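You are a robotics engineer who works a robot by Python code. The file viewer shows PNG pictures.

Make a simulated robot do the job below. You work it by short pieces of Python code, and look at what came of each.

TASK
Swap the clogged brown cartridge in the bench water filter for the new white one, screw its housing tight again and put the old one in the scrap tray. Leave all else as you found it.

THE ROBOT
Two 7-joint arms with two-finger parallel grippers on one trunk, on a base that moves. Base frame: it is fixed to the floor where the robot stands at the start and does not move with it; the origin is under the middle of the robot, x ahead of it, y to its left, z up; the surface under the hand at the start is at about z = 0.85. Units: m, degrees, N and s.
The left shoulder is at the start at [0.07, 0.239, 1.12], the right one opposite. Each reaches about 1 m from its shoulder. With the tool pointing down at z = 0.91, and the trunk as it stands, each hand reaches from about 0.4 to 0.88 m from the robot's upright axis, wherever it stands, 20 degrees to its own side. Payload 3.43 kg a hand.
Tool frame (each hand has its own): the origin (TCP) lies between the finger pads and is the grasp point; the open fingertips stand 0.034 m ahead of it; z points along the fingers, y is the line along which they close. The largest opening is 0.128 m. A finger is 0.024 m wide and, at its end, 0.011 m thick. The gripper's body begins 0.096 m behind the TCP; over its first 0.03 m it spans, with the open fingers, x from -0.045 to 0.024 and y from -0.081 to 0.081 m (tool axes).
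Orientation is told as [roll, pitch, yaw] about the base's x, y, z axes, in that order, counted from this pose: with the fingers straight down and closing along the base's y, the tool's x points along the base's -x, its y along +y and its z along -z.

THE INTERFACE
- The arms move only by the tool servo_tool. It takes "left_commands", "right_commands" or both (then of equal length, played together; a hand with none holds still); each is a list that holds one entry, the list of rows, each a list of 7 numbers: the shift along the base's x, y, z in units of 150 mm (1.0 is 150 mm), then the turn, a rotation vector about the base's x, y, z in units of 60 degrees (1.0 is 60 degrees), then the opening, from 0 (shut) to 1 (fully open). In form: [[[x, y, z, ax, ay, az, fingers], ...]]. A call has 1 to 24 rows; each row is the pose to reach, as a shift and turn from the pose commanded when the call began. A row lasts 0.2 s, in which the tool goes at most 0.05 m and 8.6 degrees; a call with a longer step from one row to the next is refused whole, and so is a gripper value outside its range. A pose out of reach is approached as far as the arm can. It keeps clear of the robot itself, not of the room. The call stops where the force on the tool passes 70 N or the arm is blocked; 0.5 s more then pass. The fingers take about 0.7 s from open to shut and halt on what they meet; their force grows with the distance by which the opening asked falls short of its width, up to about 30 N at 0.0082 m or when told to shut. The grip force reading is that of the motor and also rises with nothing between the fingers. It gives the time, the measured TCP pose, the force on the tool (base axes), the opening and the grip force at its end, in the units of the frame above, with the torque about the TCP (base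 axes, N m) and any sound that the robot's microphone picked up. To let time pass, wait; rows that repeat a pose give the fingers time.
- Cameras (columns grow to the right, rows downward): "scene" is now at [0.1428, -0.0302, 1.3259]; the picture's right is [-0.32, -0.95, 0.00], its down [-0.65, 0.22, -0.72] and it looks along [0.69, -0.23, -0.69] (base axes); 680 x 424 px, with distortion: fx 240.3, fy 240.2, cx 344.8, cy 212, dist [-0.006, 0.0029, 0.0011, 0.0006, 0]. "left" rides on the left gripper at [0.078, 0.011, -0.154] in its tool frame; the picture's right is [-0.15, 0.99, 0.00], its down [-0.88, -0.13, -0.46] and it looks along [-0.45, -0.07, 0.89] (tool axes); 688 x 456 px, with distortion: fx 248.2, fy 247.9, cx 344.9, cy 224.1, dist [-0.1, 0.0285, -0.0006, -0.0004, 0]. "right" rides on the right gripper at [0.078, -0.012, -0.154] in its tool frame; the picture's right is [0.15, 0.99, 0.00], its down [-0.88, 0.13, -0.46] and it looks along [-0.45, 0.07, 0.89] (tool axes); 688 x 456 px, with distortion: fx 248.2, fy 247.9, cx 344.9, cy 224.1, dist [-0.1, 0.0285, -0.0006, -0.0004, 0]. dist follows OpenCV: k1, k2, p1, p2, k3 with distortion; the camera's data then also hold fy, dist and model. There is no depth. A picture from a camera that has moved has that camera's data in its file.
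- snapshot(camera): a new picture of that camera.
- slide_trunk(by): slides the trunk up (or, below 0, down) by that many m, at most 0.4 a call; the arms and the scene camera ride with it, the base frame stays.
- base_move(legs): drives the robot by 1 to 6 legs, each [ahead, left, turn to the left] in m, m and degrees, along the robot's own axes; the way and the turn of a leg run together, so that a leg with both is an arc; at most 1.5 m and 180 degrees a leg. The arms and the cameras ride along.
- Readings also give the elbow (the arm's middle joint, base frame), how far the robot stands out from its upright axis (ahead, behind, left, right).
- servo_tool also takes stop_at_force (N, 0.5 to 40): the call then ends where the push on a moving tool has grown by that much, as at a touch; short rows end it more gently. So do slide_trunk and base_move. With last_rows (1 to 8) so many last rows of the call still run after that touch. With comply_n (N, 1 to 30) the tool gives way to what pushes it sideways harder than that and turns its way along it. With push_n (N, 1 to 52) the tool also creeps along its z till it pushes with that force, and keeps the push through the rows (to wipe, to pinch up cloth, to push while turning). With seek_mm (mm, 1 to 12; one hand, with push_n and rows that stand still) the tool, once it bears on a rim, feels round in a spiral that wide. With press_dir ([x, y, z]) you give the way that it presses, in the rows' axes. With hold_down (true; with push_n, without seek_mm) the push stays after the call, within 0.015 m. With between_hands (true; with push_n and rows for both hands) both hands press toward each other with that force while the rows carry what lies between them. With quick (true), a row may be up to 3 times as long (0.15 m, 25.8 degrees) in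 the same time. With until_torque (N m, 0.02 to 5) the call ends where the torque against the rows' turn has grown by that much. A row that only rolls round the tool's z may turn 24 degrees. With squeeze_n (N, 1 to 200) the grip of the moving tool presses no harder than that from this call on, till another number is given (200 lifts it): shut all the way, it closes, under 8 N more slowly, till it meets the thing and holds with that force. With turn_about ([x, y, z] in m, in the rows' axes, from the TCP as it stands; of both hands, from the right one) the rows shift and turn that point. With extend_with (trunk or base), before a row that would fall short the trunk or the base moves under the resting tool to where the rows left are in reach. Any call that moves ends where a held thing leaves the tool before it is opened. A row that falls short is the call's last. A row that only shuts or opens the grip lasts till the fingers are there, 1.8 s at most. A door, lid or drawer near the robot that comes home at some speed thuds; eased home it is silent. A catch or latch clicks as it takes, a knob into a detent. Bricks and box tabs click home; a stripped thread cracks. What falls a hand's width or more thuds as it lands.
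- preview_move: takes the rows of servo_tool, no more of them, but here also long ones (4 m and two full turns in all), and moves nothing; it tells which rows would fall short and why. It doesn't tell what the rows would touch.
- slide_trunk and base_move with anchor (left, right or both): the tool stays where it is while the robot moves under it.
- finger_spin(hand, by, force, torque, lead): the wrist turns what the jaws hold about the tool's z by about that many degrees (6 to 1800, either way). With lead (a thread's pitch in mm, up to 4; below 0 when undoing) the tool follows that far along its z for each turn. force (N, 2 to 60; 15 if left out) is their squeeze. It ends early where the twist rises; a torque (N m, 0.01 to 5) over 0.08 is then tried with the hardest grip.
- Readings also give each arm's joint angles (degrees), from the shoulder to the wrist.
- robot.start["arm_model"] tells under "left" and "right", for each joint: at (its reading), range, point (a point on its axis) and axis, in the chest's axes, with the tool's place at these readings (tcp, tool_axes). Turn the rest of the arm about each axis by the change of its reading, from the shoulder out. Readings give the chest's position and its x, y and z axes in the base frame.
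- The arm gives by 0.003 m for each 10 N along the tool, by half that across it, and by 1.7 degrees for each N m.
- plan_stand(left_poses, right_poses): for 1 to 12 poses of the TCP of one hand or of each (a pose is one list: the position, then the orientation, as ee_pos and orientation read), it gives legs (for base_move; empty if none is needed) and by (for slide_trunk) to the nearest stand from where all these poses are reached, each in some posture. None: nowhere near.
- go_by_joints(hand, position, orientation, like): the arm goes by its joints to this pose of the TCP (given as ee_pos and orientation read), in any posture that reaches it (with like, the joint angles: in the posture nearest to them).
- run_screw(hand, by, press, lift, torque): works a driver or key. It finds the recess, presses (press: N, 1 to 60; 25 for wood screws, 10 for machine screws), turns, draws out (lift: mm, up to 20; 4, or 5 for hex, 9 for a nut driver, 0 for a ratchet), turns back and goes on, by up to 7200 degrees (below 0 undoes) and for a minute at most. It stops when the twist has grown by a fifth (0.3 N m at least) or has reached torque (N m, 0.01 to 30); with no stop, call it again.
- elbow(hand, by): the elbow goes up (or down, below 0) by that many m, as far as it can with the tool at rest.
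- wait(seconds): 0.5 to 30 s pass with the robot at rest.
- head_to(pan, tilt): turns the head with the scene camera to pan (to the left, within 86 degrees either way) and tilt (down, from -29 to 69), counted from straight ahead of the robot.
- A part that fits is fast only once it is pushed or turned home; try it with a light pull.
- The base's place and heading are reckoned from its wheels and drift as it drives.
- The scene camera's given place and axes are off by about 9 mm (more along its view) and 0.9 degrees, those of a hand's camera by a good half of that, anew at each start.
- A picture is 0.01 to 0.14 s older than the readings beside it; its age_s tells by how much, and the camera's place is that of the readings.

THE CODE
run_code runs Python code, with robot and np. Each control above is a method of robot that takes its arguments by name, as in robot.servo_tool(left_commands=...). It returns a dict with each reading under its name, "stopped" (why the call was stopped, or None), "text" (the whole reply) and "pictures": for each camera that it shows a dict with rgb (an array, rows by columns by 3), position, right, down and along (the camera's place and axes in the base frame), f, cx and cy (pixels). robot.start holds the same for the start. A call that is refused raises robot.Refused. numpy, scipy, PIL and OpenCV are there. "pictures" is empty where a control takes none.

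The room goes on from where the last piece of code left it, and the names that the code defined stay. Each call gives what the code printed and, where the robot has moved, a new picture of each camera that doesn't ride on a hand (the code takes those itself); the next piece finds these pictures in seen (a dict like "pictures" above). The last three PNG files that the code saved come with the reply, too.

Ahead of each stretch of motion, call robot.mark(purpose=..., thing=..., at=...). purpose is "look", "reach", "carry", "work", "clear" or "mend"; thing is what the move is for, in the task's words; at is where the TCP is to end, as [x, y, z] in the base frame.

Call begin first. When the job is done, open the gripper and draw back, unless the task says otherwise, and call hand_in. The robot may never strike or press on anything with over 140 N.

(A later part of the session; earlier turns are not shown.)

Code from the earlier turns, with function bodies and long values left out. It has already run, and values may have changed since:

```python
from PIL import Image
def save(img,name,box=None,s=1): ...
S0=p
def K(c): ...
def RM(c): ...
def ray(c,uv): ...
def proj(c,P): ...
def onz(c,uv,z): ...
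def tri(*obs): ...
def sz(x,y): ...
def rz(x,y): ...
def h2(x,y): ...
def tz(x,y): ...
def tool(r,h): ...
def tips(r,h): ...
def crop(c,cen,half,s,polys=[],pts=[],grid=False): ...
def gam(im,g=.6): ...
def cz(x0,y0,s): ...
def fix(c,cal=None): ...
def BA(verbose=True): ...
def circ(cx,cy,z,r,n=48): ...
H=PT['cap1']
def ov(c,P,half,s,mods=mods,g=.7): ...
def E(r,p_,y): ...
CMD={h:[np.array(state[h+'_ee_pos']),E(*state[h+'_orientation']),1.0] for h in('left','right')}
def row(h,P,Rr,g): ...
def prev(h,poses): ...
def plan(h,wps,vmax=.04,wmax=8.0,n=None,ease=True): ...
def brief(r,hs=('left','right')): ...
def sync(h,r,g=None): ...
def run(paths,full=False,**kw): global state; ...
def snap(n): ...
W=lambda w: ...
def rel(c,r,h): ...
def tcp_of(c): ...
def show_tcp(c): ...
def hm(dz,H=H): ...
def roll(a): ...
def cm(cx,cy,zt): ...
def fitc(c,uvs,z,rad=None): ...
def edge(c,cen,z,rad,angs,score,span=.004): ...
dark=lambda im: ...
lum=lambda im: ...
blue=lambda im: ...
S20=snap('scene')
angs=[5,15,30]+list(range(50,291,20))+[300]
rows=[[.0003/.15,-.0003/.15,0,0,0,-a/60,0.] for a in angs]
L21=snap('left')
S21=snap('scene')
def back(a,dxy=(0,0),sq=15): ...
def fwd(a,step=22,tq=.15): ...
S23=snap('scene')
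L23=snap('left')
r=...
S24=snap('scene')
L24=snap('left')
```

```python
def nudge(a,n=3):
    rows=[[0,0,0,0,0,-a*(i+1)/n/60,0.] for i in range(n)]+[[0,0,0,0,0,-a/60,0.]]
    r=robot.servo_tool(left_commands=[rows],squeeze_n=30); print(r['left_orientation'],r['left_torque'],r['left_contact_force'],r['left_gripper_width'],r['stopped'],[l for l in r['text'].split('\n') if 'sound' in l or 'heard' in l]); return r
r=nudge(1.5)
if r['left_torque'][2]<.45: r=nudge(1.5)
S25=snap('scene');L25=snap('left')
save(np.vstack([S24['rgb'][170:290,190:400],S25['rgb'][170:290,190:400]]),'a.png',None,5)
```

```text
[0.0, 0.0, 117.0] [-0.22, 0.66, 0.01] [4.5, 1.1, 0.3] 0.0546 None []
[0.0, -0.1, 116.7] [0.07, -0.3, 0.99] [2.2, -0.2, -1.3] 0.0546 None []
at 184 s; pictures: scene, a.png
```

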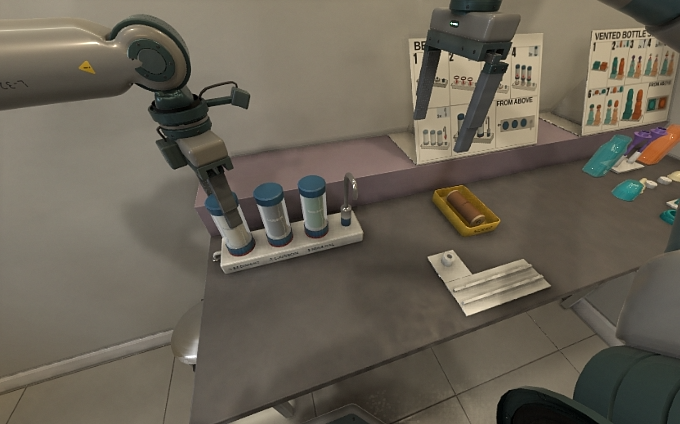

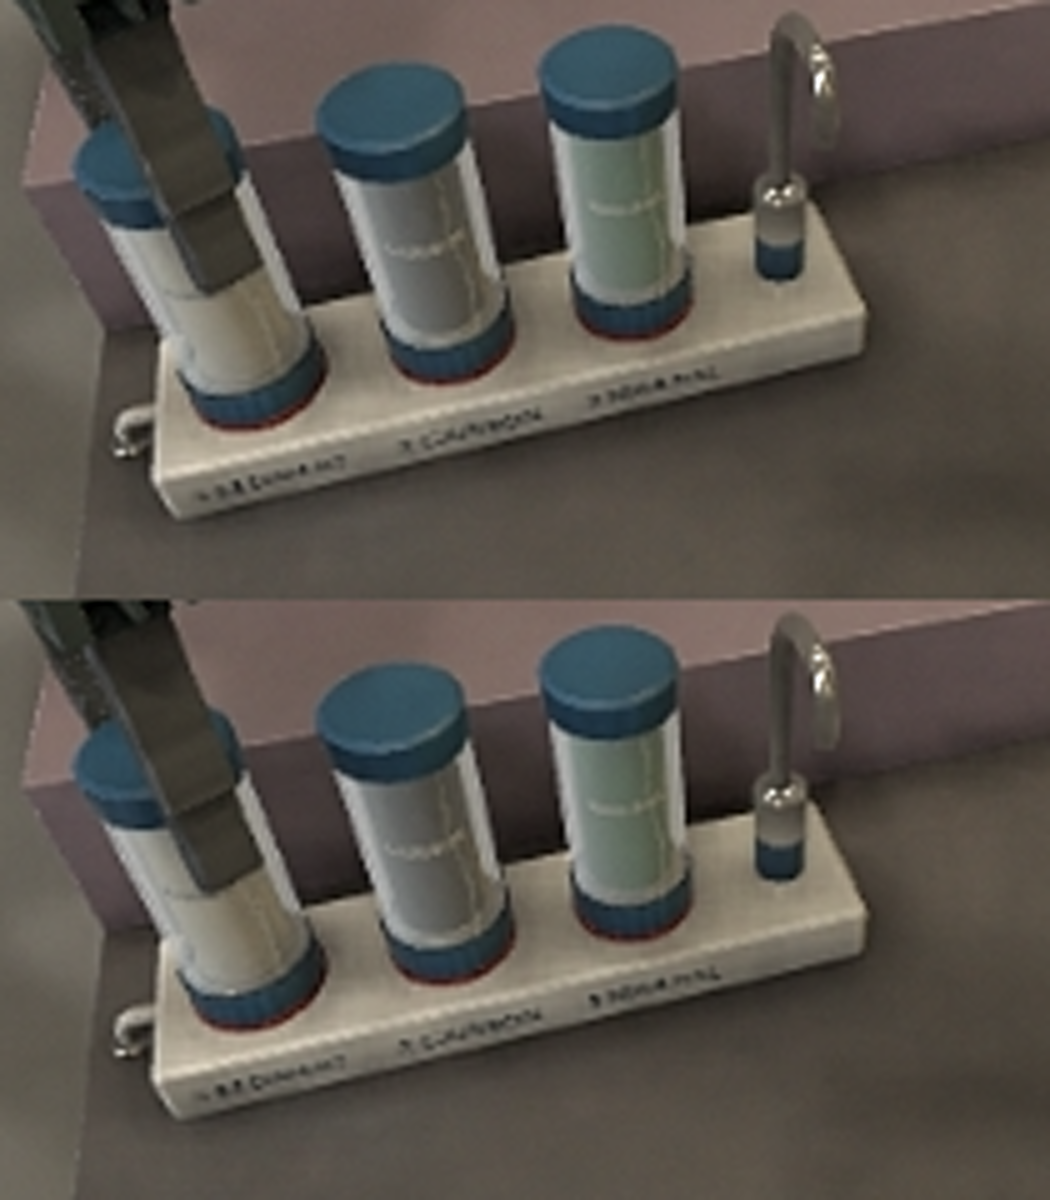

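```python
sync('left',r,0.); P=CMD['left'][0].copy(); Vl=CMD['left'][1]
robot.mark(purpose='clear',thing='housing',at=[P[0],P[1]+.12,P[2]+.14])
pth=[(P,Vl,W(.07))]+[(P+d,Vl,W(w)) for d,w in[([0,0,.01],.072),([0,0,.035],.074),([0,0,.065],.08),([0,.012,.095],.095),([0,.04,.118],.11),([0,.075,.132],.128),([0,.105,.138],.128),([0,.12,.14],.128)]]
r=run({'left':pth},squeeze_n=200,full=True)
S26=snap('scene');L26=snap('left');R26=snap('right')
Image.fromarray(np.hstack([ov(S0,[H[0],H[1],.95],45,8,hm(0)),ov(S26,[H[0],H[1],.95],45,8,hm(0))])).save('a.png')
save(np.vstack([S0['rgb'][150:330,190:570],S26['rgb'][150:330,190:570]]),'b.png',None,3)
save(L26,'c.png',None,2)
```

```text
clock: 187.9
left_ee_pos: [0.5327, 0.2, 1.1514]
left_orientation: [0.4, 0.1, 114.8]
left_contact_force: [0.1, -0.3, -0.4]
left_torque: [-0.01, -0.01, -0.01]
left_gripper_width: 0.128
left_grip_force: 0.1
left_joint angles: [121.1, 39.4, -90.4, 102.3, -61.7, 103.1, 1.0]
left_elbow: [0.3701, 0.4832, 1.2971]
right_ee_pos: [0.501, -0.3287, 1.1412]
right_orientation: [0.0, -0.1, -90.2]
right_contact_force: [0.6, 0.5, -0.1]
right_torque: [0.02, 0.01, 0.01]
right_gripper_width: 0.1269
right_grip_force: 0.0
right_joint angles: [124.9, 55.6, -94.3, 107.8, -63.3, 106.9, -34.2]
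right_elbow: [0.2913, -0.5744, 1.2682]
left joints allow a turn about the tool's z of: [170.0, -200.0]
trunk travel left (down, up): [-0.596, 0.344]
robot x, y, heading: [-0.0005, 0.0004, -0.1]
stands out: [0.612, 0.299, 0.556, 0.65]
chest position: [0.0037, 0.0003, 1.1152]
chest axes: [[1.0, 0.0, -0.0037], [0.0, 1.0, 0.0005], [0.0037, -0.0005, 1.0]]
head pan, tilt: [-18.4, 43.3]
at 188 s; pictures: scene, a.png, b.png, c.png
```

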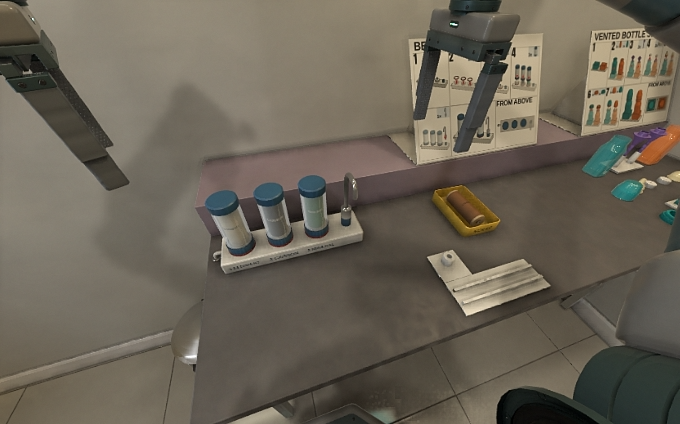

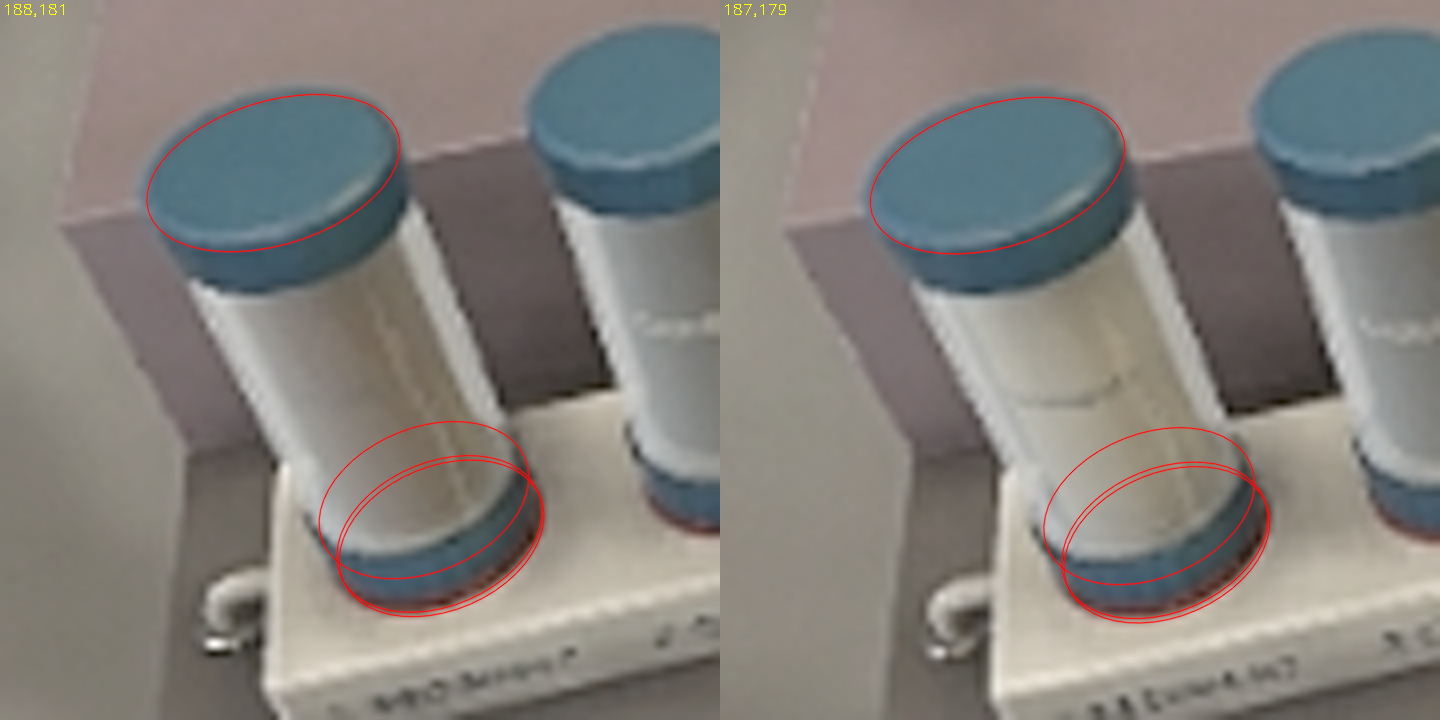

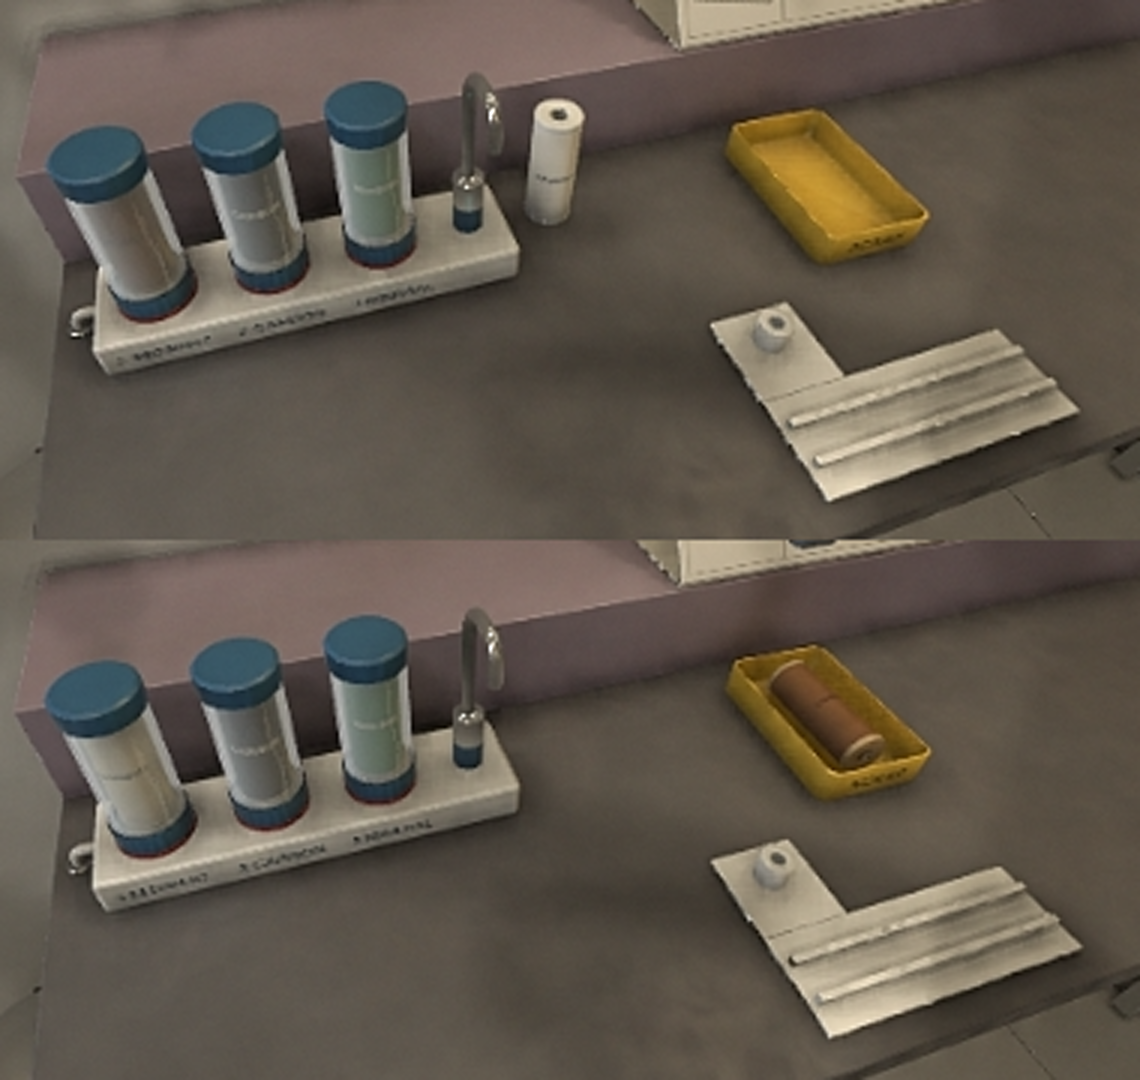

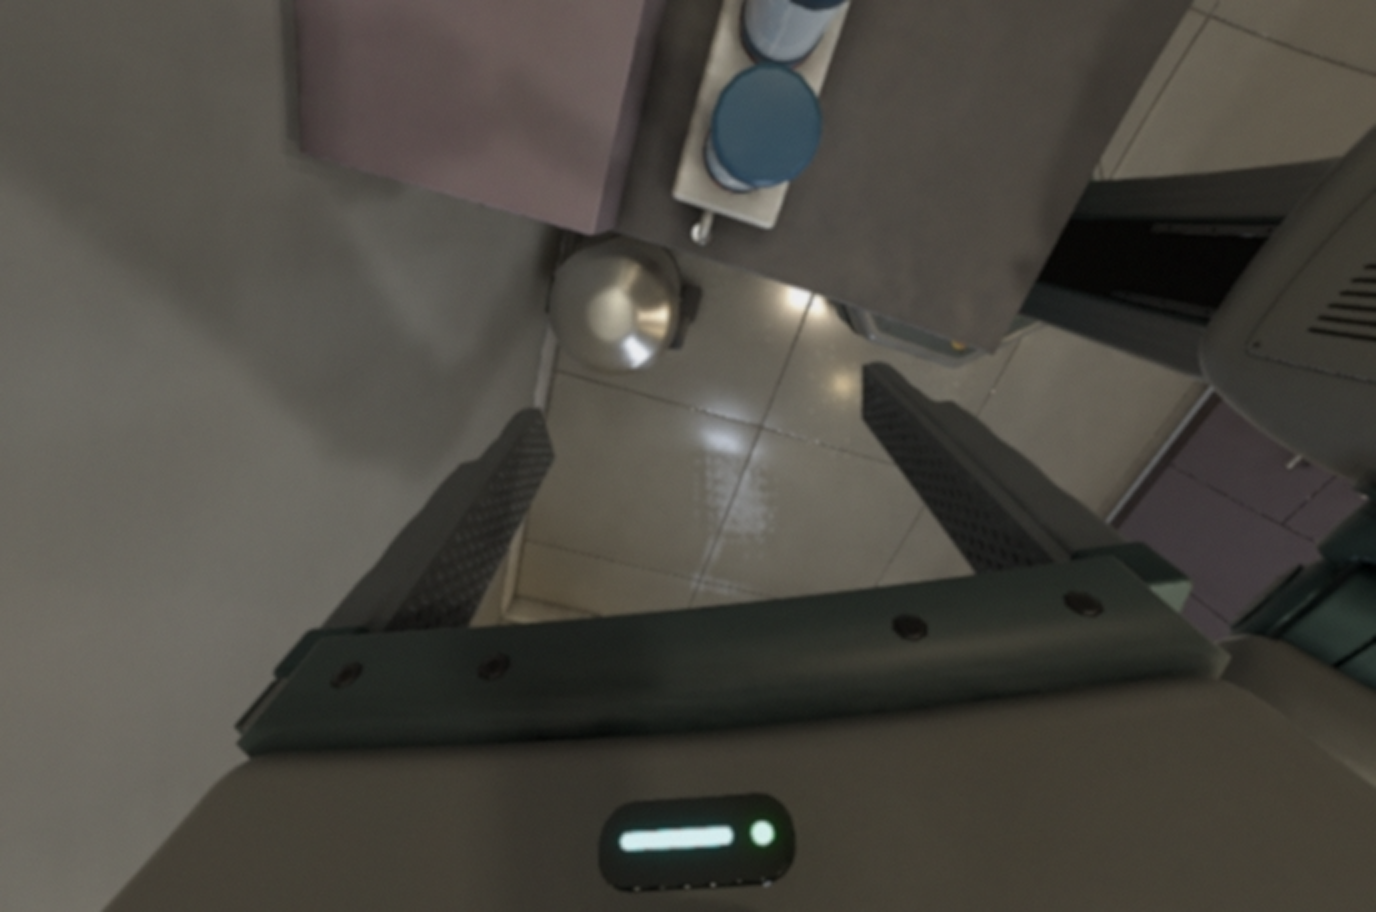

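Request:
hand_in()

```text
Handed in.
```

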